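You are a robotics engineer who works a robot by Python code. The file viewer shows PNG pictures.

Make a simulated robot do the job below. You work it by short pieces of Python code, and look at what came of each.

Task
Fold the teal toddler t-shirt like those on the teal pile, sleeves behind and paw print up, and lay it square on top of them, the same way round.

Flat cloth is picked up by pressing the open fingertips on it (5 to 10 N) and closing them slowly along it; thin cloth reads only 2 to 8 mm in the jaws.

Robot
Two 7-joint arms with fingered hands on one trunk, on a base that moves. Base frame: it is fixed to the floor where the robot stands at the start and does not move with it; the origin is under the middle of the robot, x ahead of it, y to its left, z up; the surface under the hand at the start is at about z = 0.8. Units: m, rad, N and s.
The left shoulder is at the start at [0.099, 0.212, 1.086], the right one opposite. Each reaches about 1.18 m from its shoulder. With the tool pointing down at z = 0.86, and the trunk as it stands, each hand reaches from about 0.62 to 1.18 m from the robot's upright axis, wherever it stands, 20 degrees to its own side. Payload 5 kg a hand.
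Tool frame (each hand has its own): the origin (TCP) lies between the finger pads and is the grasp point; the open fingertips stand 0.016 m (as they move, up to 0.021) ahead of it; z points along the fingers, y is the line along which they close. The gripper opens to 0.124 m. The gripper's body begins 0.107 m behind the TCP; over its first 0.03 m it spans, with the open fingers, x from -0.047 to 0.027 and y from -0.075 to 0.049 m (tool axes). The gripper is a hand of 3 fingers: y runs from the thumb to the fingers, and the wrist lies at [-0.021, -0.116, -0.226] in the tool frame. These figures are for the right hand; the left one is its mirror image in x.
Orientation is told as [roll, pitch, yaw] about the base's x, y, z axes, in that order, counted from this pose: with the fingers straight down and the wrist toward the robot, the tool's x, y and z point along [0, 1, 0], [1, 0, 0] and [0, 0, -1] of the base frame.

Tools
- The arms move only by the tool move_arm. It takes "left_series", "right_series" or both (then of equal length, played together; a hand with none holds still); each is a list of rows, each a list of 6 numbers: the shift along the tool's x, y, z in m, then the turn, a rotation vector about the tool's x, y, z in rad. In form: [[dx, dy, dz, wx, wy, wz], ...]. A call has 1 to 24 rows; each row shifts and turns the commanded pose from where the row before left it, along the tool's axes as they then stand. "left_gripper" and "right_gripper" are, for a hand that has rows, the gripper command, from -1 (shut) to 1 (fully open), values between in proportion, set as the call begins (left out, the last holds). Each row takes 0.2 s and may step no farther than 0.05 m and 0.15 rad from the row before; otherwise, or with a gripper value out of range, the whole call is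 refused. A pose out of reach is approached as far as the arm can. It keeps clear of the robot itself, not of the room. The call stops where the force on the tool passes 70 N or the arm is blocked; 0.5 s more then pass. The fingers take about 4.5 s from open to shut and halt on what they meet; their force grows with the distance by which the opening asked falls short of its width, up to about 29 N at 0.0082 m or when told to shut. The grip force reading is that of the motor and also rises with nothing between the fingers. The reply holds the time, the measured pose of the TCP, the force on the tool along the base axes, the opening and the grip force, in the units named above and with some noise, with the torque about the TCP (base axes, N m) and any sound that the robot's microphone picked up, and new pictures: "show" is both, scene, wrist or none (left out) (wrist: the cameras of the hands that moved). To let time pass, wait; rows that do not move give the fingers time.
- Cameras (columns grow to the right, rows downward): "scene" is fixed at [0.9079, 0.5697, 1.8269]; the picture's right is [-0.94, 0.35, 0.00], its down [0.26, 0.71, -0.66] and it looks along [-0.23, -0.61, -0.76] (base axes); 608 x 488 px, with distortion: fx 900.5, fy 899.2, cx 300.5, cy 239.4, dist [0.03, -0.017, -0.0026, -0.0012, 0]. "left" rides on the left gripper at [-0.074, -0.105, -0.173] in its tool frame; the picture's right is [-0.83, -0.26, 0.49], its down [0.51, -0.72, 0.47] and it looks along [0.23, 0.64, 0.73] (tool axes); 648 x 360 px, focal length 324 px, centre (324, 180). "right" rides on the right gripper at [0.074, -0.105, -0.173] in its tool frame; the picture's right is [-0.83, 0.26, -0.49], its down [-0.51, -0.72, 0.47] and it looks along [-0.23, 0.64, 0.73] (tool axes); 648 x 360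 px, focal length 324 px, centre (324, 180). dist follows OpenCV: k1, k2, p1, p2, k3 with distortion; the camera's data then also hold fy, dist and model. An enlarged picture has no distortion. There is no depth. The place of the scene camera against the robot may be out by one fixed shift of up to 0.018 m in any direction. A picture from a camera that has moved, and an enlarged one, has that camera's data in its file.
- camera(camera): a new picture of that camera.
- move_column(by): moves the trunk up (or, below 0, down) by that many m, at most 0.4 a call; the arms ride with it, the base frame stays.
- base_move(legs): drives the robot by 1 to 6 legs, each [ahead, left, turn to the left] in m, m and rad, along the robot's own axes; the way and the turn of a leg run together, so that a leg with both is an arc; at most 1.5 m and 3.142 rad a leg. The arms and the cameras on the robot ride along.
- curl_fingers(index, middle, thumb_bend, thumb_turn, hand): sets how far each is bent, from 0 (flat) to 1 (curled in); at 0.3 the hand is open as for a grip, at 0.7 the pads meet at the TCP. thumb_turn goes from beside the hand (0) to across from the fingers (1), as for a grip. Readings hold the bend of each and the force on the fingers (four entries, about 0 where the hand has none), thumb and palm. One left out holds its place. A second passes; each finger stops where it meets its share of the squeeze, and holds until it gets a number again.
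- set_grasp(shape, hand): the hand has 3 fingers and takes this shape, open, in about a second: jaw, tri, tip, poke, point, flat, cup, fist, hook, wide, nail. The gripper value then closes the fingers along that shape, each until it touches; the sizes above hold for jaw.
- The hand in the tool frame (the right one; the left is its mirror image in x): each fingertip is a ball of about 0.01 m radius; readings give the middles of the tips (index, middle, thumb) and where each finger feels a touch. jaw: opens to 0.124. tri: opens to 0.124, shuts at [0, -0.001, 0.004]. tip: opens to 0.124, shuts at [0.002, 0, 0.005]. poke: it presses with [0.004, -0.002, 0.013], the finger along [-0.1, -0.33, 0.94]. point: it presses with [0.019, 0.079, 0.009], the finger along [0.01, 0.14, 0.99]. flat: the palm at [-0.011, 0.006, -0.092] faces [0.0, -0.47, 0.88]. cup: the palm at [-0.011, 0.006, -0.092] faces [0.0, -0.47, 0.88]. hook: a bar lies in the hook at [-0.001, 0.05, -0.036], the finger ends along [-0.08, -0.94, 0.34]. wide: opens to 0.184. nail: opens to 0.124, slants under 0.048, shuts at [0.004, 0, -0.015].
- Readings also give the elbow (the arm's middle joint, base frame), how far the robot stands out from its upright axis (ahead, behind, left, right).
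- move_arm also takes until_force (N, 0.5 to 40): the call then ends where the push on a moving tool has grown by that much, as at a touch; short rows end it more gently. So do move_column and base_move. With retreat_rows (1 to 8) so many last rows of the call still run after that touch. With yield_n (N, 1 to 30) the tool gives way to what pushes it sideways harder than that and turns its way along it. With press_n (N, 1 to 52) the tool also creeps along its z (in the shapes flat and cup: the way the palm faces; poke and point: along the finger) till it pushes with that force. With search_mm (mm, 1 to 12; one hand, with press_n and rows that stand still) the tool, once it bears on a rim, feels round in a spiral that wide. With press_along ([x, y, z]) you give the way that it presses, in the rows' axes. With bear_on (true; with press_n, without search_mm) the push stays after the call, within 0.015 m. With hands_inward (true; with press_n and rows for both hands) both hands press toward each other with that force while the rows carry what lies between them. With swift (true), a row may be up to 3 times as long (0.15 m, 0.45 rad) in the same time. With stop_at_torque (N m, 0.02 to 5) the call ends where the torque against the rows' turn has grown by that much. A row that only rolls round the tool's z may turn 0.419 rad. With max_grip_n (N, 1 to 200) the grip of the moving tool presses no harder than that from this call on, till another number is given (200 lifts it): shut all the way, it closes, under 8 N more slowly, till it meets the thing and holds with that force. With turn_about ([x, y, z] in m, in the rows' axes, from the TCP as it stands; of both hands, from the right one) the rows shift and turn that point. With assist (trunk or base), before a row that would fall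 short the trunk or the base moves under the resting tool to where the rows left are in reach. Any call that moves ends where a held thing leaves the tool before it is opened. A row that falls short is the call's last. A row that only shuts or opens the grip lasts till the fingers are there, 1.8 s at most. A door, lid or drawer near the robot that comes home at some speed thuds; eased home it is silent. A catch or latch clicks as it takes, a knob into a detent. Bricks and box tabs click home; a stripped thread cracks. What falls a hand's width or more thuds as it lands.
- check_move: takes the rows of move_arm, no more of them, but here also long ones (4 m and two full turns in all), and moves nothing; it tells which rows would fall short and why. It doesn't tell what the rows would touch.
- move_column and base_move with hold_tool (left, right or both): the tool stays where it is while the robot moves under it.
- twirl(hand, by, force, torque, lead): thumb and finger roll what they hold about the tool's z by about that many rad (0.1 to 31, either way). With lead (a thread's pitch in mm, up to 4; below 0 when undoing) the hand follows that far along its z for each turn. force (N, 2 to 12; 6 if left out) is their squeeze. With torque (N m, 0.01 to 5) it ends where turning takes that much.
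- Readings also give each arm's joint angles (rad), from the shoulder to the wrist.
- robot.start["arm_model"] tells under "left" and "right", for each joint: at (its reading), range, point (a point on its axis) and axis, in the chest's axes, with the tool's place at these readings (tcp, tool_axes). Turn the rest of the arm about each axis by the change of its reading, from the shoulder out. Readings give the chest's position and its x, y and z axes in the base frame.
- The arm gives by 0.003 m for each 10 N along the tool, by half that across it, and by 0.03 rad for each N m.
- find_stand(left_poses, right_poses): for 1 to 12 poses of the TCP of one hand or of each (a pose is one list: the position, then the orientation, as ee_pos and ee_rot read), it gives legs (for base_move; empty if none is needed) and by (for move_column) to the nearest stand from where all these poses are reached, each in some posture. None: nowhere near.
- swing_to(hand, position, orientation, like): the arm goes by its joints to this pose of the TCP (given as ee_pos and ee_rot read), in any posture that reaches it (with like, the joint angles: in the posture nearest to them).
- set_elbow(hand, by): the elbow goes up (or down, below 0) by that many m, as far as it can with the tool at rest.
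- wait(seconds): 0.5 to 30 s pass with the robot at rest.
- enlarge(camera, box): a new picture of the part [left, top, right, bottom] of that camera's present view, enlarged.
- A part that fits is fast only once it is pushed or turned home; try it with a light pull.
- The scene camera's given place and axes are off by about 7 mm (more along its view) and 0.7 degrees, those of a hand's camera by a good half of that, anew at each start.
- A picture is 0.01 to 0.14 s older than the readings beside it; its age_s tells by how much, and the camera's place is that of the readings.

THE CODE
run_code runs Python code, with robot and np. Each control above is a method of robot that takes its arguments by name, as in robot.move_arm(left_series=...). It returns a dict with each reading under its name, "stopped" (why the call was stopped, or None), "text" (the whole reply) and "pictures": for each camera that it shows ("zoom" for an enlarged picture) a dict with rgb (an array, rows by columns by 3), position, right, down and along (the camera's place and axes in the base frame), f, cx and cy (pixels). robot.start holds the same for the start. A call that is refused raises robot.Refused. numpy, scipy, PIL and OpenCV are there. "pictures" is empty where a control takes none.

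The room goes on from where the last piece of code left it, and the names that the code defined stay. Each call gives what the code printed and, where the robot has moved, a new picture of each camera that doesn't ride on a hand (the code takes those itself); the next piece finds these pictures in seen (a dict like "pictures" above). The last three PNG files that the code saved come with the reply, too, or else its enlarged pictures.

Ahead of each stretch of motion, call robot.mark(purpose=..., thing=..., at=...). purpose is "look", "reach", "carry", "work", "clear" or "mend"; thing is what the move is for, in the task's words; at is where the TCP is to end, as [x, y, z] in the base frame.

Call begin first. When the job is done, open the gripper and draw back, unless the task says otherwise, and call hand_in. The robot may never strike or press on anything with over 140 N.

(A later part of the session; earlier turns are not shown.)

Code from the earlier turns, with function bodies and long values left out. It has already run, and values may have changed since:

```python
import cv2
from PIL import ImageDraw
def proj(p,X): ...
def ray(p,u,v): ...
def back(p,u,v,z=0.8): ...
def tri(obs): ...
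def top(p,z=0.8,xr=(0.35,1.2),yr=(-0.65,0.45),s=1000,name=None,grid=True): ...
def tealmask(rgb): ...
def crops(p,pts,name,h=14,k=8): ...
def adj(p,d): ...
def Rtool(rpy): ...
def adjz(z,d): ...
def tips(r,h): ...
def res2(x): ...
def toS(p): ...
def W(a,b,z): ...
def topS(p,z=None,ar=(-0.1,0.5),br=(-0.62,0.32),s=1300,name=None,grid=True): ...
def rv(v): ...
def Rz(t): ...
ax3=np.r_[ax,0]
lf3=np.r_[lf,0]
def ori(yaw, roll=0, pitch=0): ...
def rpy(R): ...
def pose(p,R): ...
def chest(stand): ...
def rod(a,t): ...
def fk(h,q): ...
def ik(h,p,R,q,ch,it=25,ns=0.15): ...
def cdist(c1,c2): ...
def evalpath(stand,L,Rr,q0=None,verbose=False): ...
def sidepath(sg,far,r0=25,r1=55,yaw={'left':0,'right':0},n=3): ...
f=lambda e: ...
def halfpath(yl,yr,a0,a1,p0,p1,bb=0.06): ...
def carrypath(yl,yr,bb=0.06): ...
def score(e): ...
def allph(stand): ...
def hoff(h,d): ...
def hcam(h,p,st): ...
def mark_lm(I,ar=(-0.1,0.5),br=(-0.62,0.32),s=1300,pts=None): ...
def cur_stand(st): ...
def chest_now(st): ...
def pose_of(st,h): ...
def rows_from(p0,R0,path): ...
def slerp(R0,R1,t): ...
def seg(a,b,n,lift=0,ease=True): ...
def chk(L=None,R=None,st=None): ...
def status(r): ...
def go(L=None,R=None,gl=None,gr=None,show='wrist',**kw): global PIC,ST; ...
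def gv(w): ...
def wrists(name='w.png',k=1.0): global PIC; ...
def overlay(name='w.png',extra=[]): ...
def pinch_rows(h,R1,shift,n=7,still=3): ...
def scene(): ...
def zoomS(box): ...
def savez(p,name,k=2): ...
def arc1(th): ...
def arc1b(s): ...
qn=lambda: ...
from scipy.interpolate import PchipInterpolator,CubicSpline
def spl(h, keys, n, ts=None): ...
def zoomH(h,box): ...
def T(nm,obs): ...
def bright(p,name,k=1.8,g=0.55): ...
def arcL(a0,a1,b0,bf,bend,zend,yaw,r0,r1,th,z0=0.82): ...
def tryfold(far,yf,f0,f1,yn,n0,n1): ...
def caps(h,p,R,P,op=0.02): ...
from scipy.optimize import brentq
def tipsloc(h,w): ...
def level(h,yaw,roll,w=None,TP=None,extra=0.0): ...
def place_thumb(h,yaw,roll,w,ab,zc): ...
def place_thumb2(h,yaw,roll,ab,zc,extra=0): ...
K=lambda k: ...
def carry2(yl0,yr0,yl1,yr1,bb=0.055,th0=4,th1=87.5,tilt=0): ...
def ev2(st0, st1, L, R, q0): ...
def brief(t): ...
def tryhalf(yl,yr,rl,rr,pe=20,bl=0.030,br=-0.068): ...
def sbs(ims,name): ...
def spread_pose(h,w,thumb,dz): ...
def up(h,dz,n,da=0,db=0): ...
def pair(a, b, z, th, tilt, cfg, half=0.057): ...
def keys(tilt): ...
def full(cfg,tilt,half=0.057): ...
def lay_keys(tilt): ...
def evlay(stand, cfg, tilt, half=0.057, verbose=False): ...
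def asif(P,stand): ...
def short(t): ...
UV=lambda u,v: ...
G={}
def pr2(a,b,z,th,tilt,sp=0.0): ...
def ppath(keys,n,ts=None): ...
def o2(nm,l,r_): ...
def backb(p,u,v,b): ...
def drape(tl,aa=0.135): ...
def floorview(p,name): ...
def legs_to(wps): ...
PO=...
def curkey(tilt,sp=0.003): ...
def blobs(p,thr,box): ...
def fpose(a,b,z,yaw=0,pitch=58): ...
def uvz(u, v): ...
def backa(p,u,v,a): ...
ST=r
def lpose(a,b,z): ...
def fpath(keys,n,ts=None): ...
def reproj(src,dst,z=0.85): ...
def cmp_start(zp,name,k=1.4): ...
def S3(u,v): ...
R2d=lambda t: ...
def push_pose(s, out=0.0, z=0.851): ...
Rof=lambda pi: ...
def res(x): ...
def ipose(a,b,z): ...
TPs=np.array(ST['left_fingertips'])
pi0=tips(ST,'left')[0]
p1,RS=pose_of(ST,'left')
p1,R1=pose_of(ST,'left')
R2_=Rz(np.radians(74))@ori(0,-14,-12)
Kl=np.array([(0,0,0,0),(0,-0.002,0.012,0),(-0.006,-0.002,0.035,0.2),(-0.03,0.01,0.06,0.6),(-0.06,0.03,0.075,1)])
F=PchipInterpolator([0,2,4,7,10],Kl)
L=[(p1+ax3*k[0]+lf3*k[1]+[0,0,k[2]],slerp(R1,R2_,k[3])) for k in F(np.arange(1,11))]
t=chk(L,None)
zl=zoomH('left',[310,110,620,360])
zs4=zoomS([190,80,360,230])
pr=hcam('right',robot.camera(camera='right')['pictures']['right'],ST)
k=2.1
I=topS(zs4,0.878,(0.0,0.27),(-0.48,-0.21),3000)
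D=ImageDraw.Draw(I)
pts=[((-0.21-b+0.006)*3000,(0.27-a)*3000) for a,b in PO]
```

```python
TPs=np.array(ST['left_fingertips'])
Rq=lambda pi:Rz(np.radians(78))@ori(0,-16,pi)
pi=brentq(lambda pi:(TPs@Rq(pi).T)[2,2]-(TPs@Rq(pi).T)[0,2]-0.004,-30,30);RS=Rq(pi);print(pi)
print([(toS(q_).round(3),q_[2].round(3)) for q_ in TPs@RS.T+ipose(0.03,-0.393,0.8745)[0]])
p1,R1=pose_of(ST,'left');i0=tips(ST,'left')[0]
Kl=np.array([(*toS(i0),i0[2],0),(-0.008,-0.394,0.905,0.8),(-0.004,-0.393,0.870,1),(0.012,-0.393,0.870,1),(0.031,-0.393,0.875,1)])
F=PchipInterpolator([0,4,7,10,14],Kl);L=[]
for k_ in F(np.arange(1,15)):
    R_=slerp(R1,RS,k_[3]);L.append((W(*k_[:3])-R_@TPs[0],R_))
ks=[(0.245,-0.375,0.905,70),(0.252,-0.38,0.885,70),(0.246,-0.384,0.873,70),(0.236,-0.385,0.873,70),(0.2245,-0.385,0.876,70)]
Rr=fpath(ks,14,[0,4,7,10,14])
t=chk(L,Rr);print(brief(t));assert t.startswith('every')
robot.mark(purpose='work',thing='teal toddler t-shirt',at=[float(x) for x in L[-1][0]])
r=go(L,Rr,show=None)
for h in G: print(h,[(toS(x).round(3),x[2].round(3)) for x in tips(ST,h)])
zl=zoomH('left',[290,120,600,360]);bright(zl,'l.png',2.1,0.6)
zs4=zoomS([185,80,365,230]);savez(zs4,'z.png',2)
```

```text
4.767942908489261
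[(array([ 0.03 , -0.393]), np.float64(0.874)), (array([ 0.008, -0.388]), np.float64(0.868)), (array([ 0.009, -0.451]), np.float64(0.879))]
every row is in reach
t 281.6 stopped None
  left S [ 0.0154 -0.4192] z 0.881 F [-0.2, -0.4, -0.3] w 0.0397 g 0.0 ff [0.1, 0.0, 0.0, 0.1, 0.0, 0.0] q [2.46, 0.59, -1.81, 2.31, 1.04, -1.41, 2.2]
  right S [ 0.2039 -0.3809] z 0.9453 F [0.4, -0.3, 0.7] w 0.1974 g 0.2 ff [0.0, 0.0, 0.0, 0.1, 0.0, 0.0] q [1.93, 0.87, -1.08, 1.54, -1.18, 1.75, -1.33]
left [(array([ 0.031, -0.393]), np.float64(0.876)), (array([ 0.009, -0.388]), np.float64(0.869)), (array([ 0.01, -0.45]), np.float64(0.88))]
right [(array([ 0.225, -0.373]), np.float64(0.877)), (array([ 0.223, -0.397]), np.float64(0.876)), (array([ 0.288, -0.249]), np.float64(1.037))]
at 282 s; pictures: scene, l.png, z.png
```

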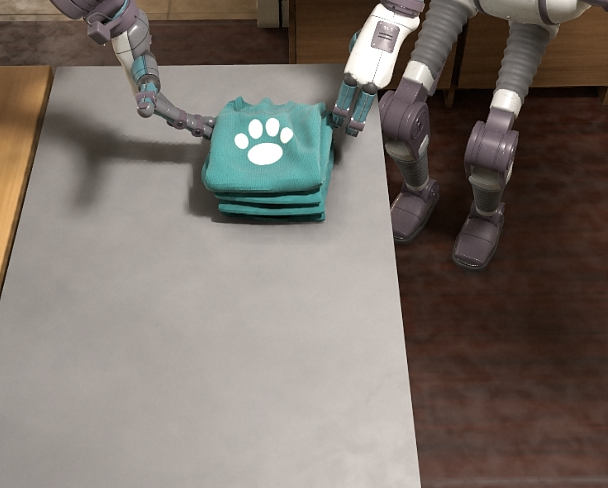

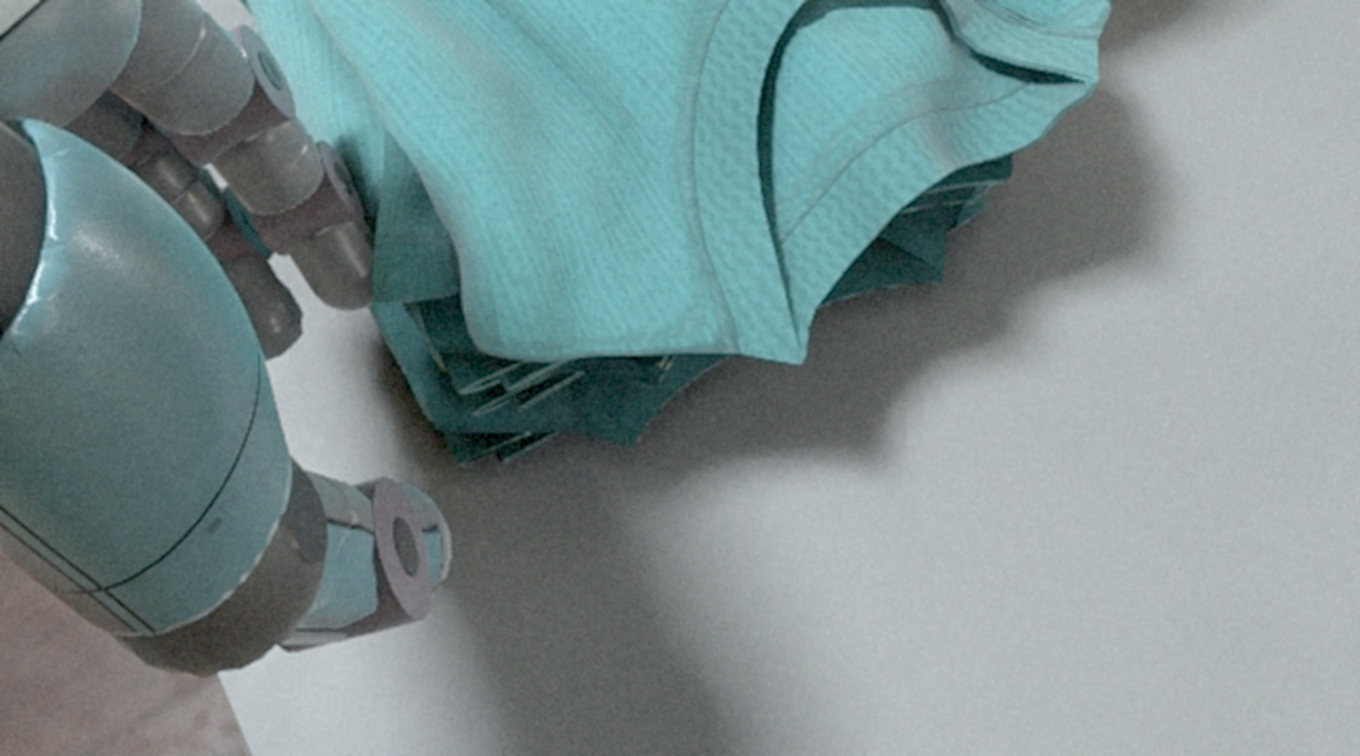

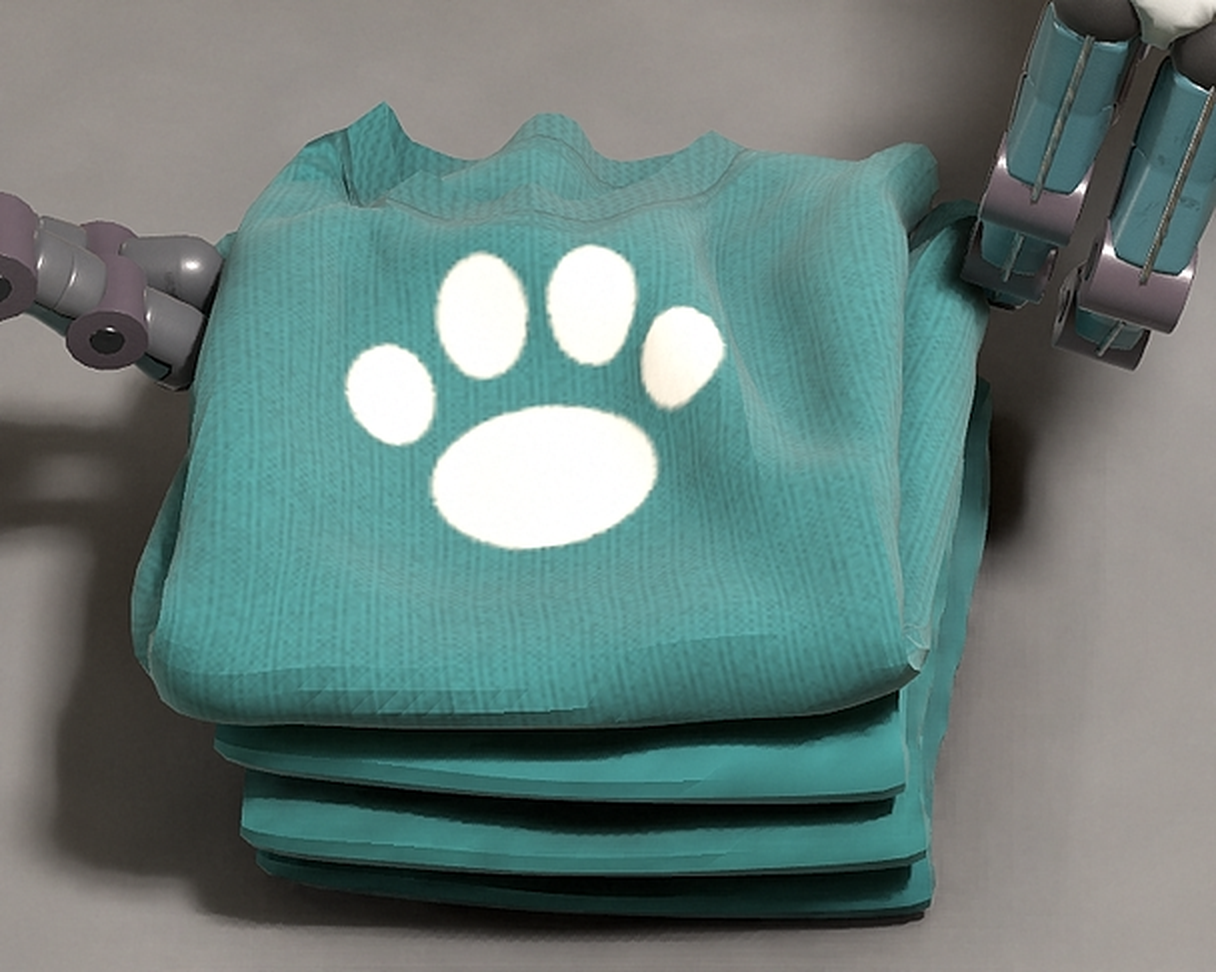

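```python
ks=[(0.2245,-0.385,0.876,70),(0.243,-0.375,0.878,70),(0.25,-0.33,0.877,70),(0.246,-0.292,0.872,70),(0.233,-0.288,0.873,70),(0.2195,-0.288,0.877,70)]
Rr=fpath(ks,15,[0,2.5,5.5,8.5,11.5,15])
p1,R1=pose_of(ST,'left');L=seg((p1,R1),(p1+ax3*0.005+[0,0,0.0005],R1),3);L+=[L[-1]]*12
t=chk(L,Rr);print(brief(t));assert t.startswith('every')
robot.mark(purpose='work',thing='teal toddler t-shirt',at=[float(x) for x in Rr[-1][0]])
r=go(L,Rr,show=None)
for h in G: print(h,[(toS(x).round(3),x[2].round(3)) for x in tips(ST,h)])
zs4=zoomS([185,80,365,230]);savez(zs4,'z.png',2)
```

```text
every row is in reach
t 285.0 stopped None
  left S [ 0.0208 -0.4195] z 0.8809 F [-0.5, 0.0, -0.2] w 0.0397 g 0.0 ff [0.1, 0.1, 0.0, 0.1, 0.0, 0.1] q [2.47, 0.57, -1.81, 2.3, 1.05, -1.4, 2.2]
  right S [ 0.199  -0.2846] z 0.9468 F [0.7, -0.1, 0.9] w 0.1974 g 0.0 ff [0.0, 0.0, 0.0, 0.1, 0.0, 0.0] q [2.0, 0.67, -1.12, 1.27, -1.24, 1.77, -1.41]
left [(array([ 0.036, -0.393]), np.float64(0.876)), (array([ 0.014, -0.388]), np.float64(0.869)), (array([ 0.015, -0.451]), np.float64(0.879))]
right [(array([ 0.22 , -0.276]), np.float64(0.879)), (array([ 0.219, -0.3  ]), np.float64(0.877)), (array([ 0.281, -0.152]), np.float64(1.04))]
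at 285 s; pictures: scene, z.png
```

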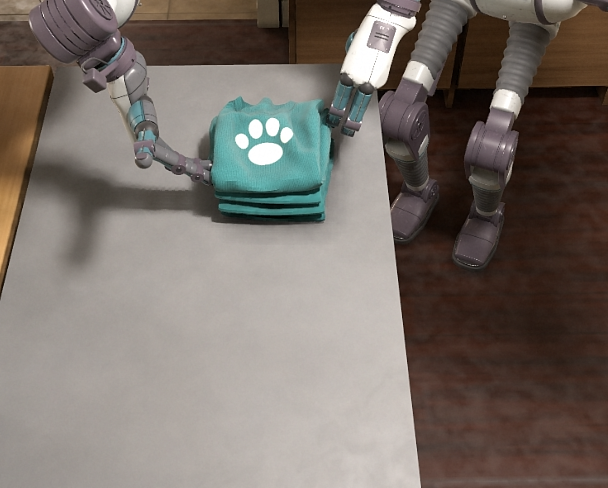

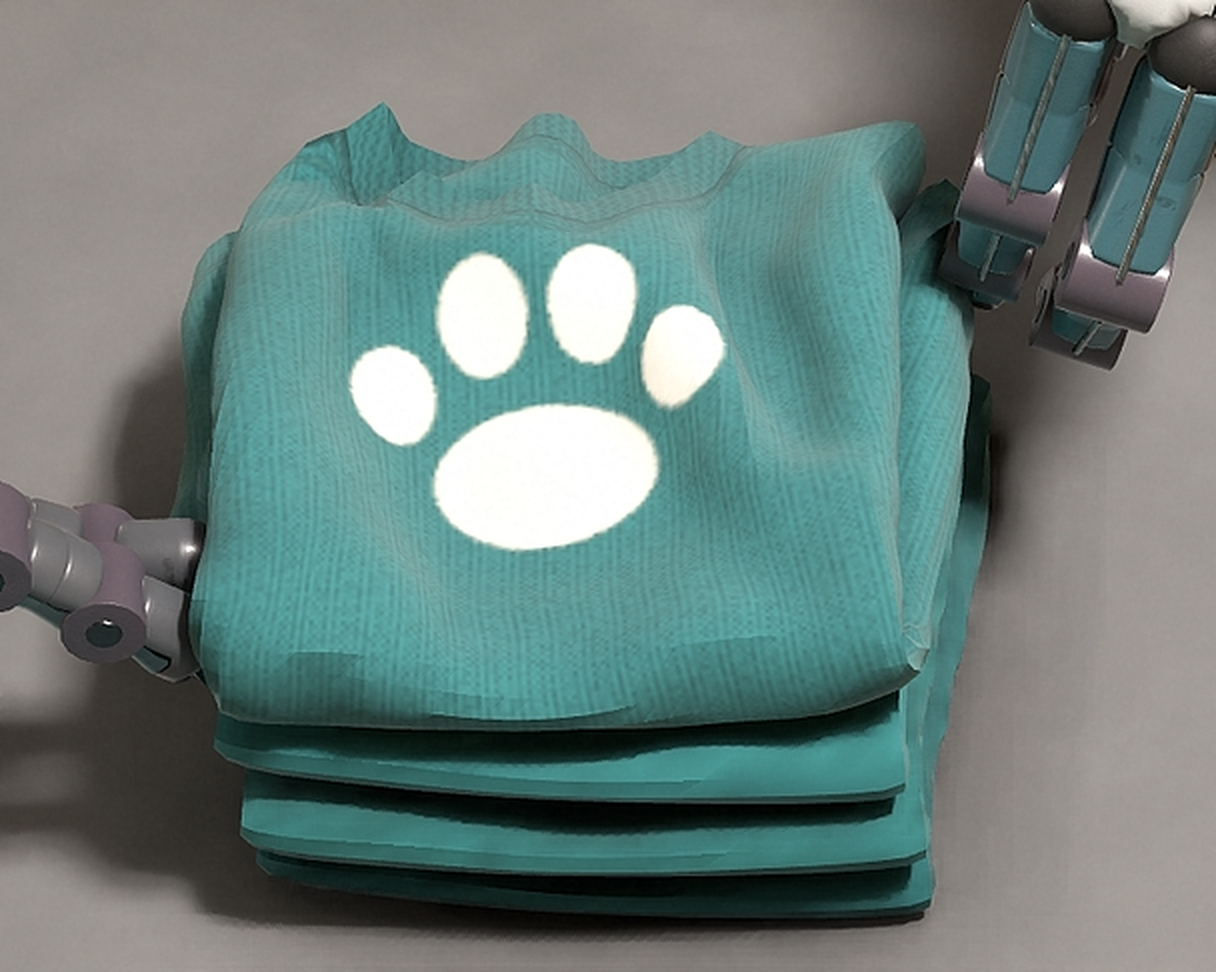

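```python
pL,RLc=pose_of(ST,'left');pR,RRc=pose_of(ST,'right')
RLe=Rz(np.radians(62))@ori(0,-14,-10);RRe=ori(15,0,35)
KL=np.array([(0,0,0,0),(-0.018,0,0.001,0),(-0.04,0.02,0.03,0.15),(-0.065,0.09,0.10,0.6),(-0.08,0.16,0.15,1)])
KR=np.array([(0,0,0,0),(0.018,0,0.001,0),(0.045,-0.005,0.025,0.1),(0.085,-0.04,0.075,0.55),(0.11,-0.08,0.10,1)])
ts=[0,2.5,5.5,10,14];FL=PchipInterpolator(ts,KL);FR=PchipInterpolator(ts,KR);tt=np.arange(1,15)
L=[(pL+ax3*k_[0]+lf3*k_[1]+[0,0,k_[2]],slerp(RLc,RLe,k_[3])) for k_ in FL(tt)]
Rr=[(pR+ax3*k_[0]+lf3*k_[1]+[0,0,k_[2]],slerp(RRc,RRe,k_[3])) for k_ in FR(tt)]
t=chk(L,Rr);print(brief(t));assert t.startswith('every')
robot.mark(purpose='clear',thing='teal toddler t-shirt',at=[float(x) for x in L[-1][0]])
r=go(L,Rr,gl=1,gr=1,show=None)
zs4=zoomS([185,80,365,230]);savez(zs4,'z.png',2)
wrists('w.png')
I=topS(zs4,0.878,(0.0,0.27),(-0.48,-0.21),3000)
D=ImageDraw.Draw(I);pts=[((-0.21-b+0.006)*3000,(0.27-a)*3000) for a,b in PO];D.line(pts+pts[:1],fill=(255,0,255));I.save('t.png')
```

```text
every row is in reach
t 288.2 stopped None
  left S [-0.0605 -0.2594] z 1.031 F [-0.3, -0.1, -0.3] w 0.1164 g 0.0 ff [0.0, 0.0, 0.1, 0.1, 0.0, 0.0] q [2.66, 0.95, -1.78, 2.2, 1.13, -1.12, 1.48]
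  right S [ 0.3084 -0.3651] z 1.0461 F [0.4, 0.2, 0.3] w 0.1158 g 0.0 ff [0.1, 0.0, 0.0, 0.1, 0.0, 0.0] q [2.27, 0.88, -1.24, 1.53, -1.58, 1.8, -1.62]
at 290 s; pictures: scene, z.png, w.png, t.png
```

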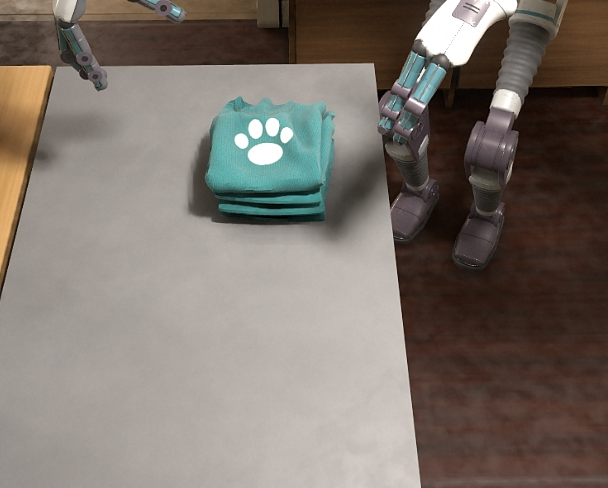

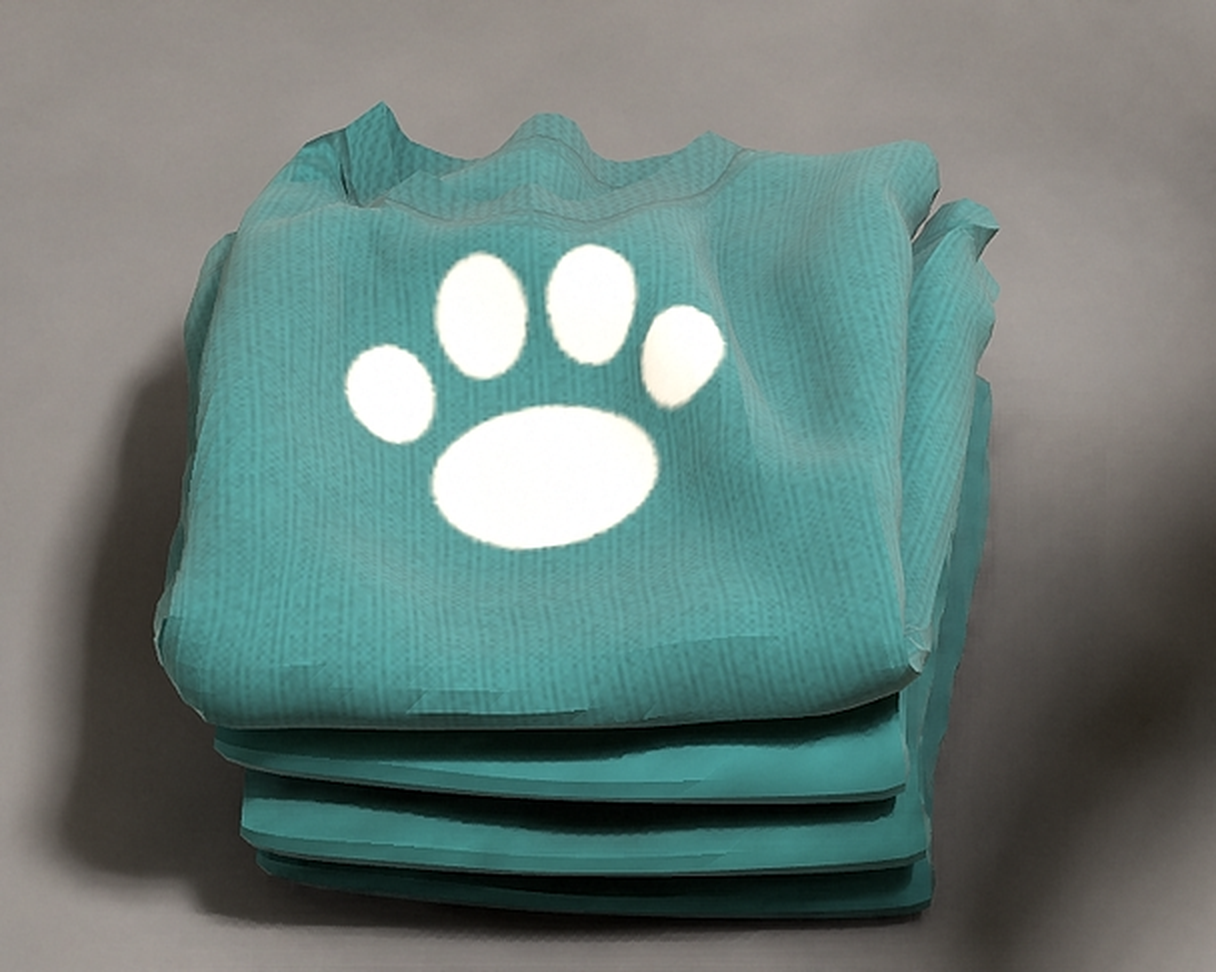

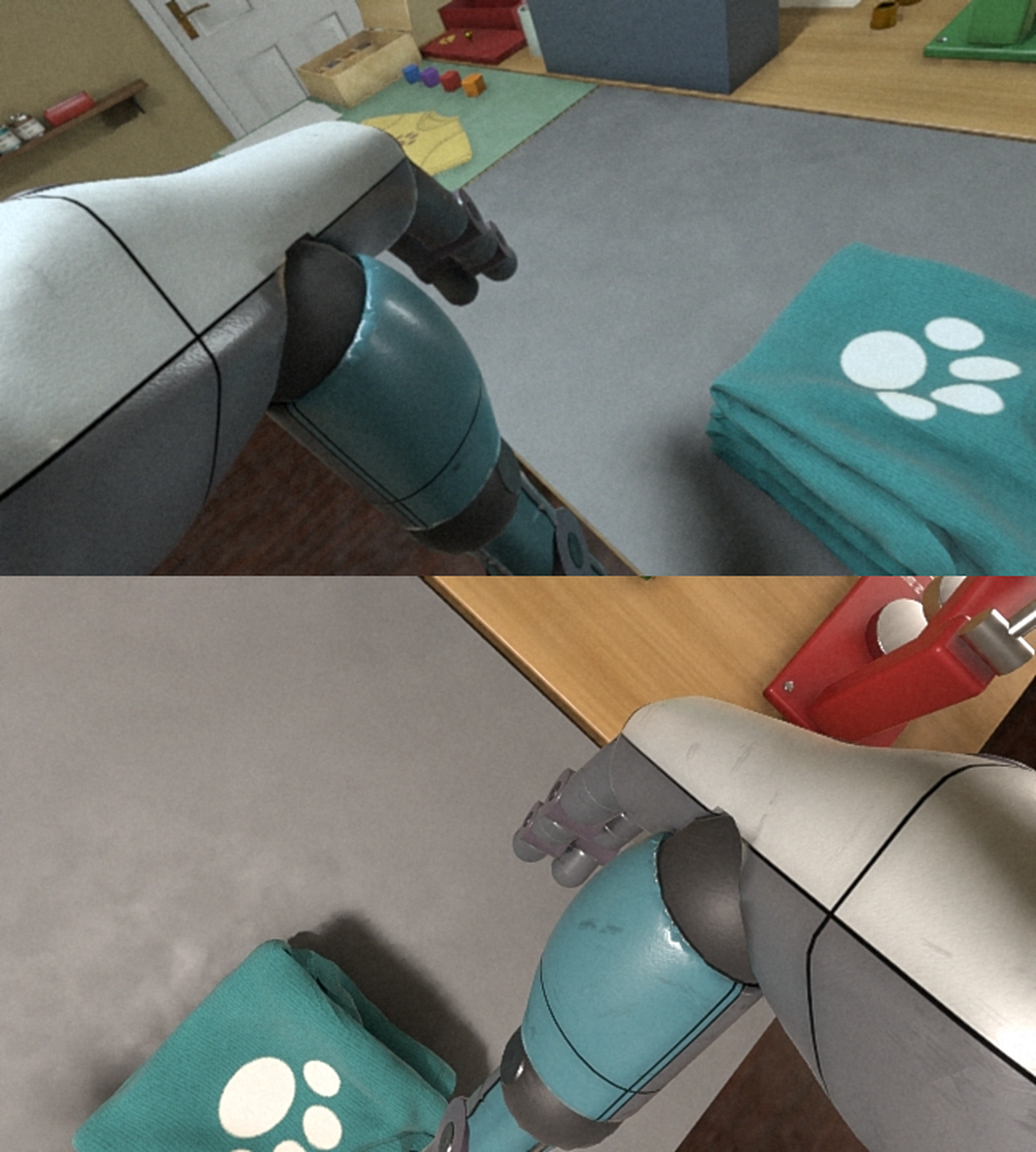

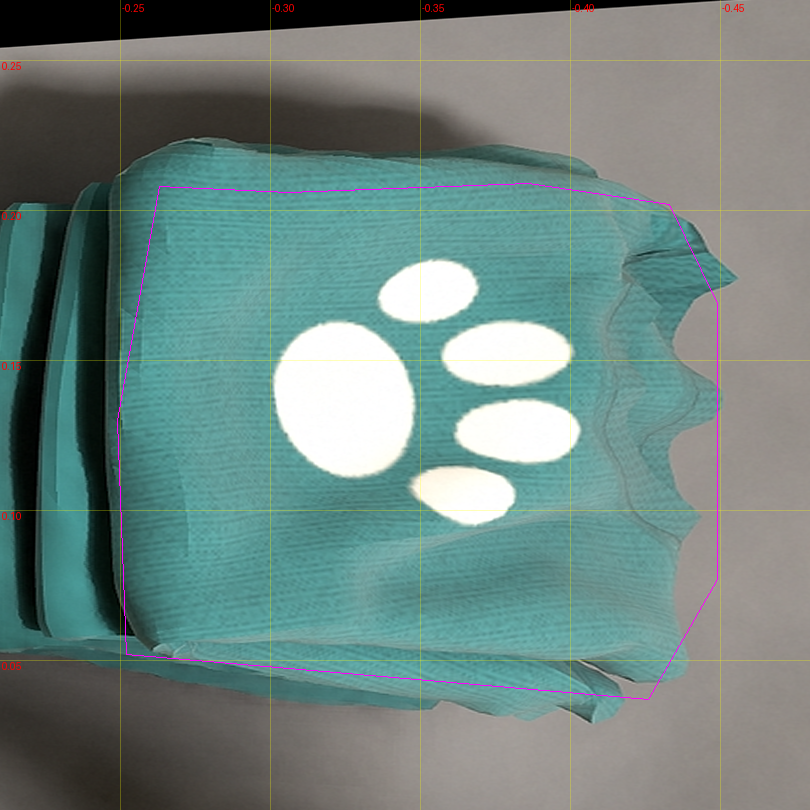

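```python
zs5=zoomS([185,80,365,230])
print('change since last picture',np.abs(cv2.GaussianBlur(zs5['rgb'],(0,0),3).astype(float)-cv2.GaussianBlur(zs4['rgb'],(0,0),3)).max())
cmp_start(zs5,'c.png')
zl=zoomH('left',[420,140,648,360]);bright(zl,'l.png',1.8,0.6)
zr=zoomH('right',[30,210,300,360]);bright(zr,'r.png',1.8,0.6)
print([(h,min(t[2] for t in tips(ST,h)).round(3),ST[h+'_grip_width']) for h in G])
```

```text
change since last picture 2.0
[('left', np.float64(1.017), 0.1164), ('right', np.float64(0.999), 0.1158)]
at 293 s; pictures: c.png, l.png, r.png
```

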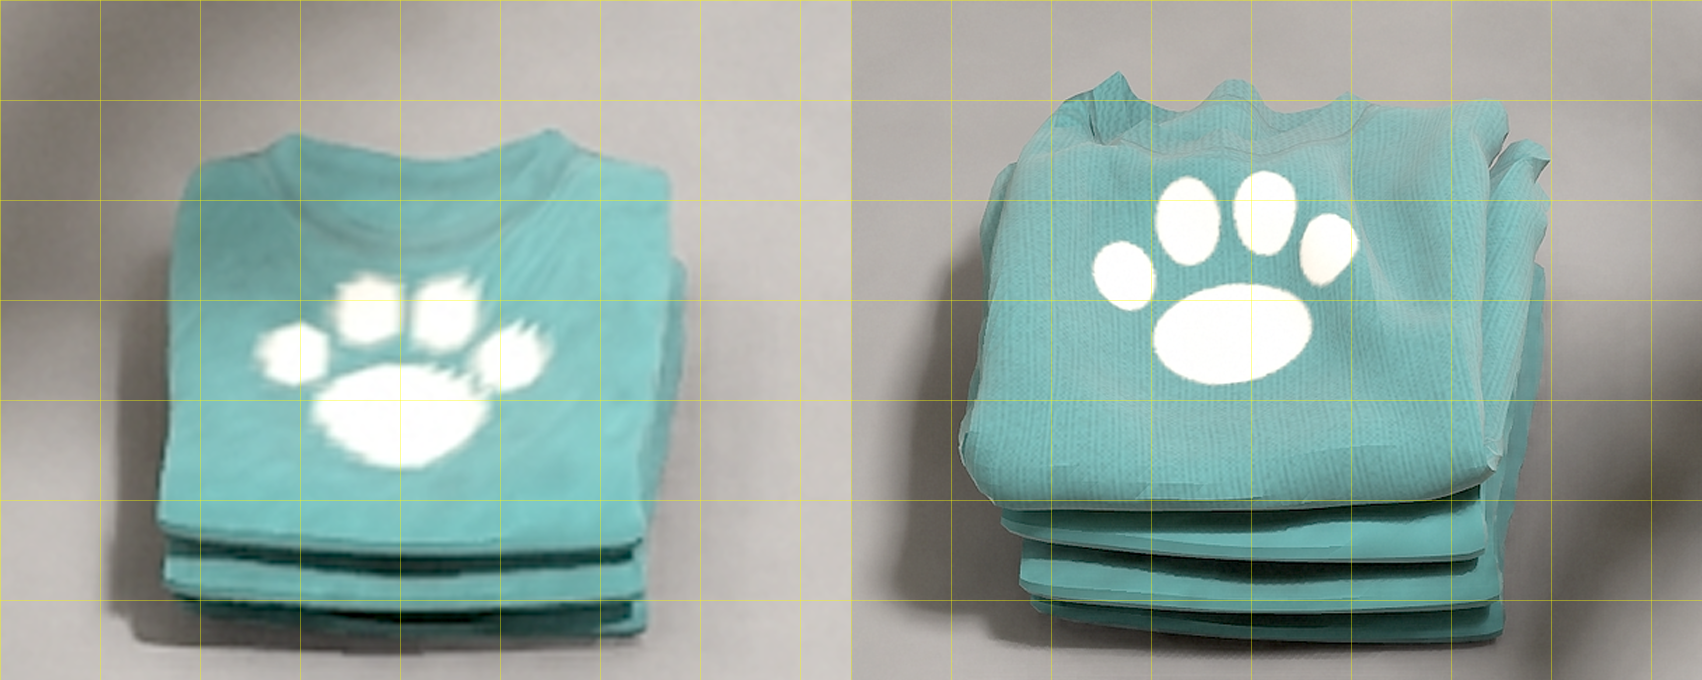

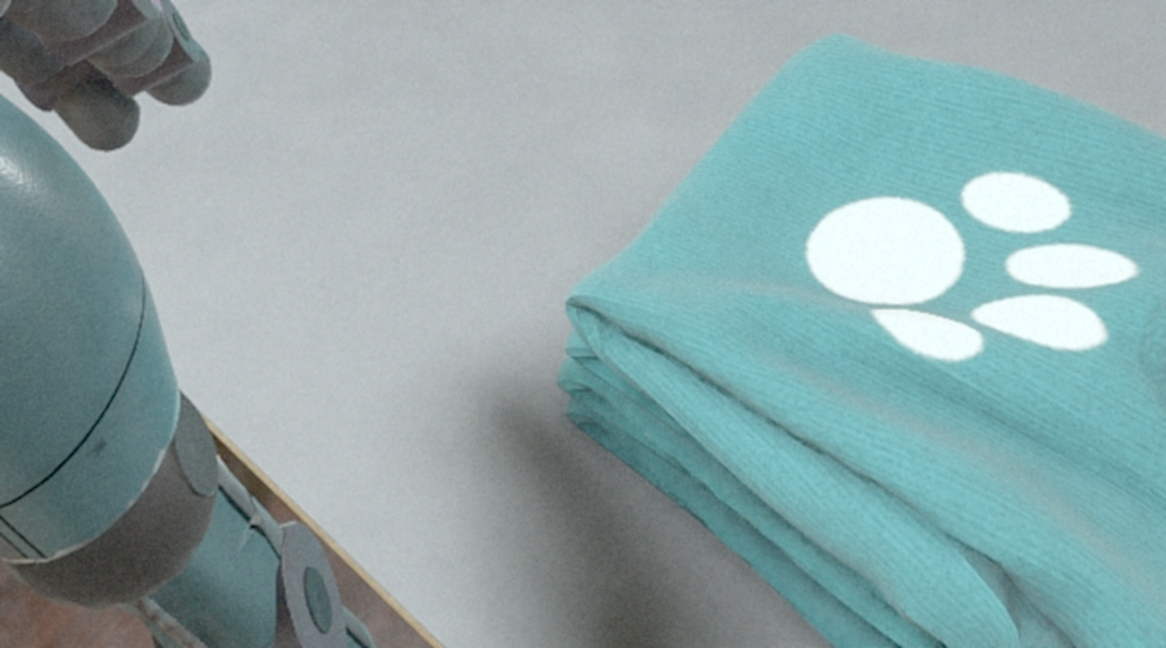

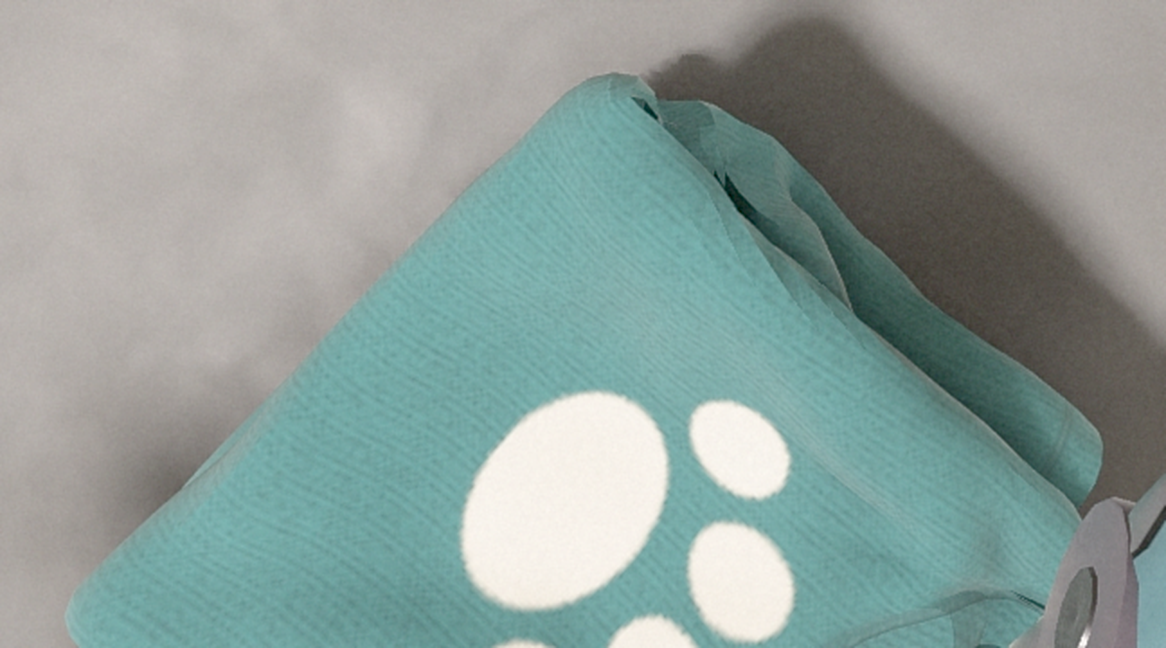

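Request:
hand_in()

```text
Handed in.
```

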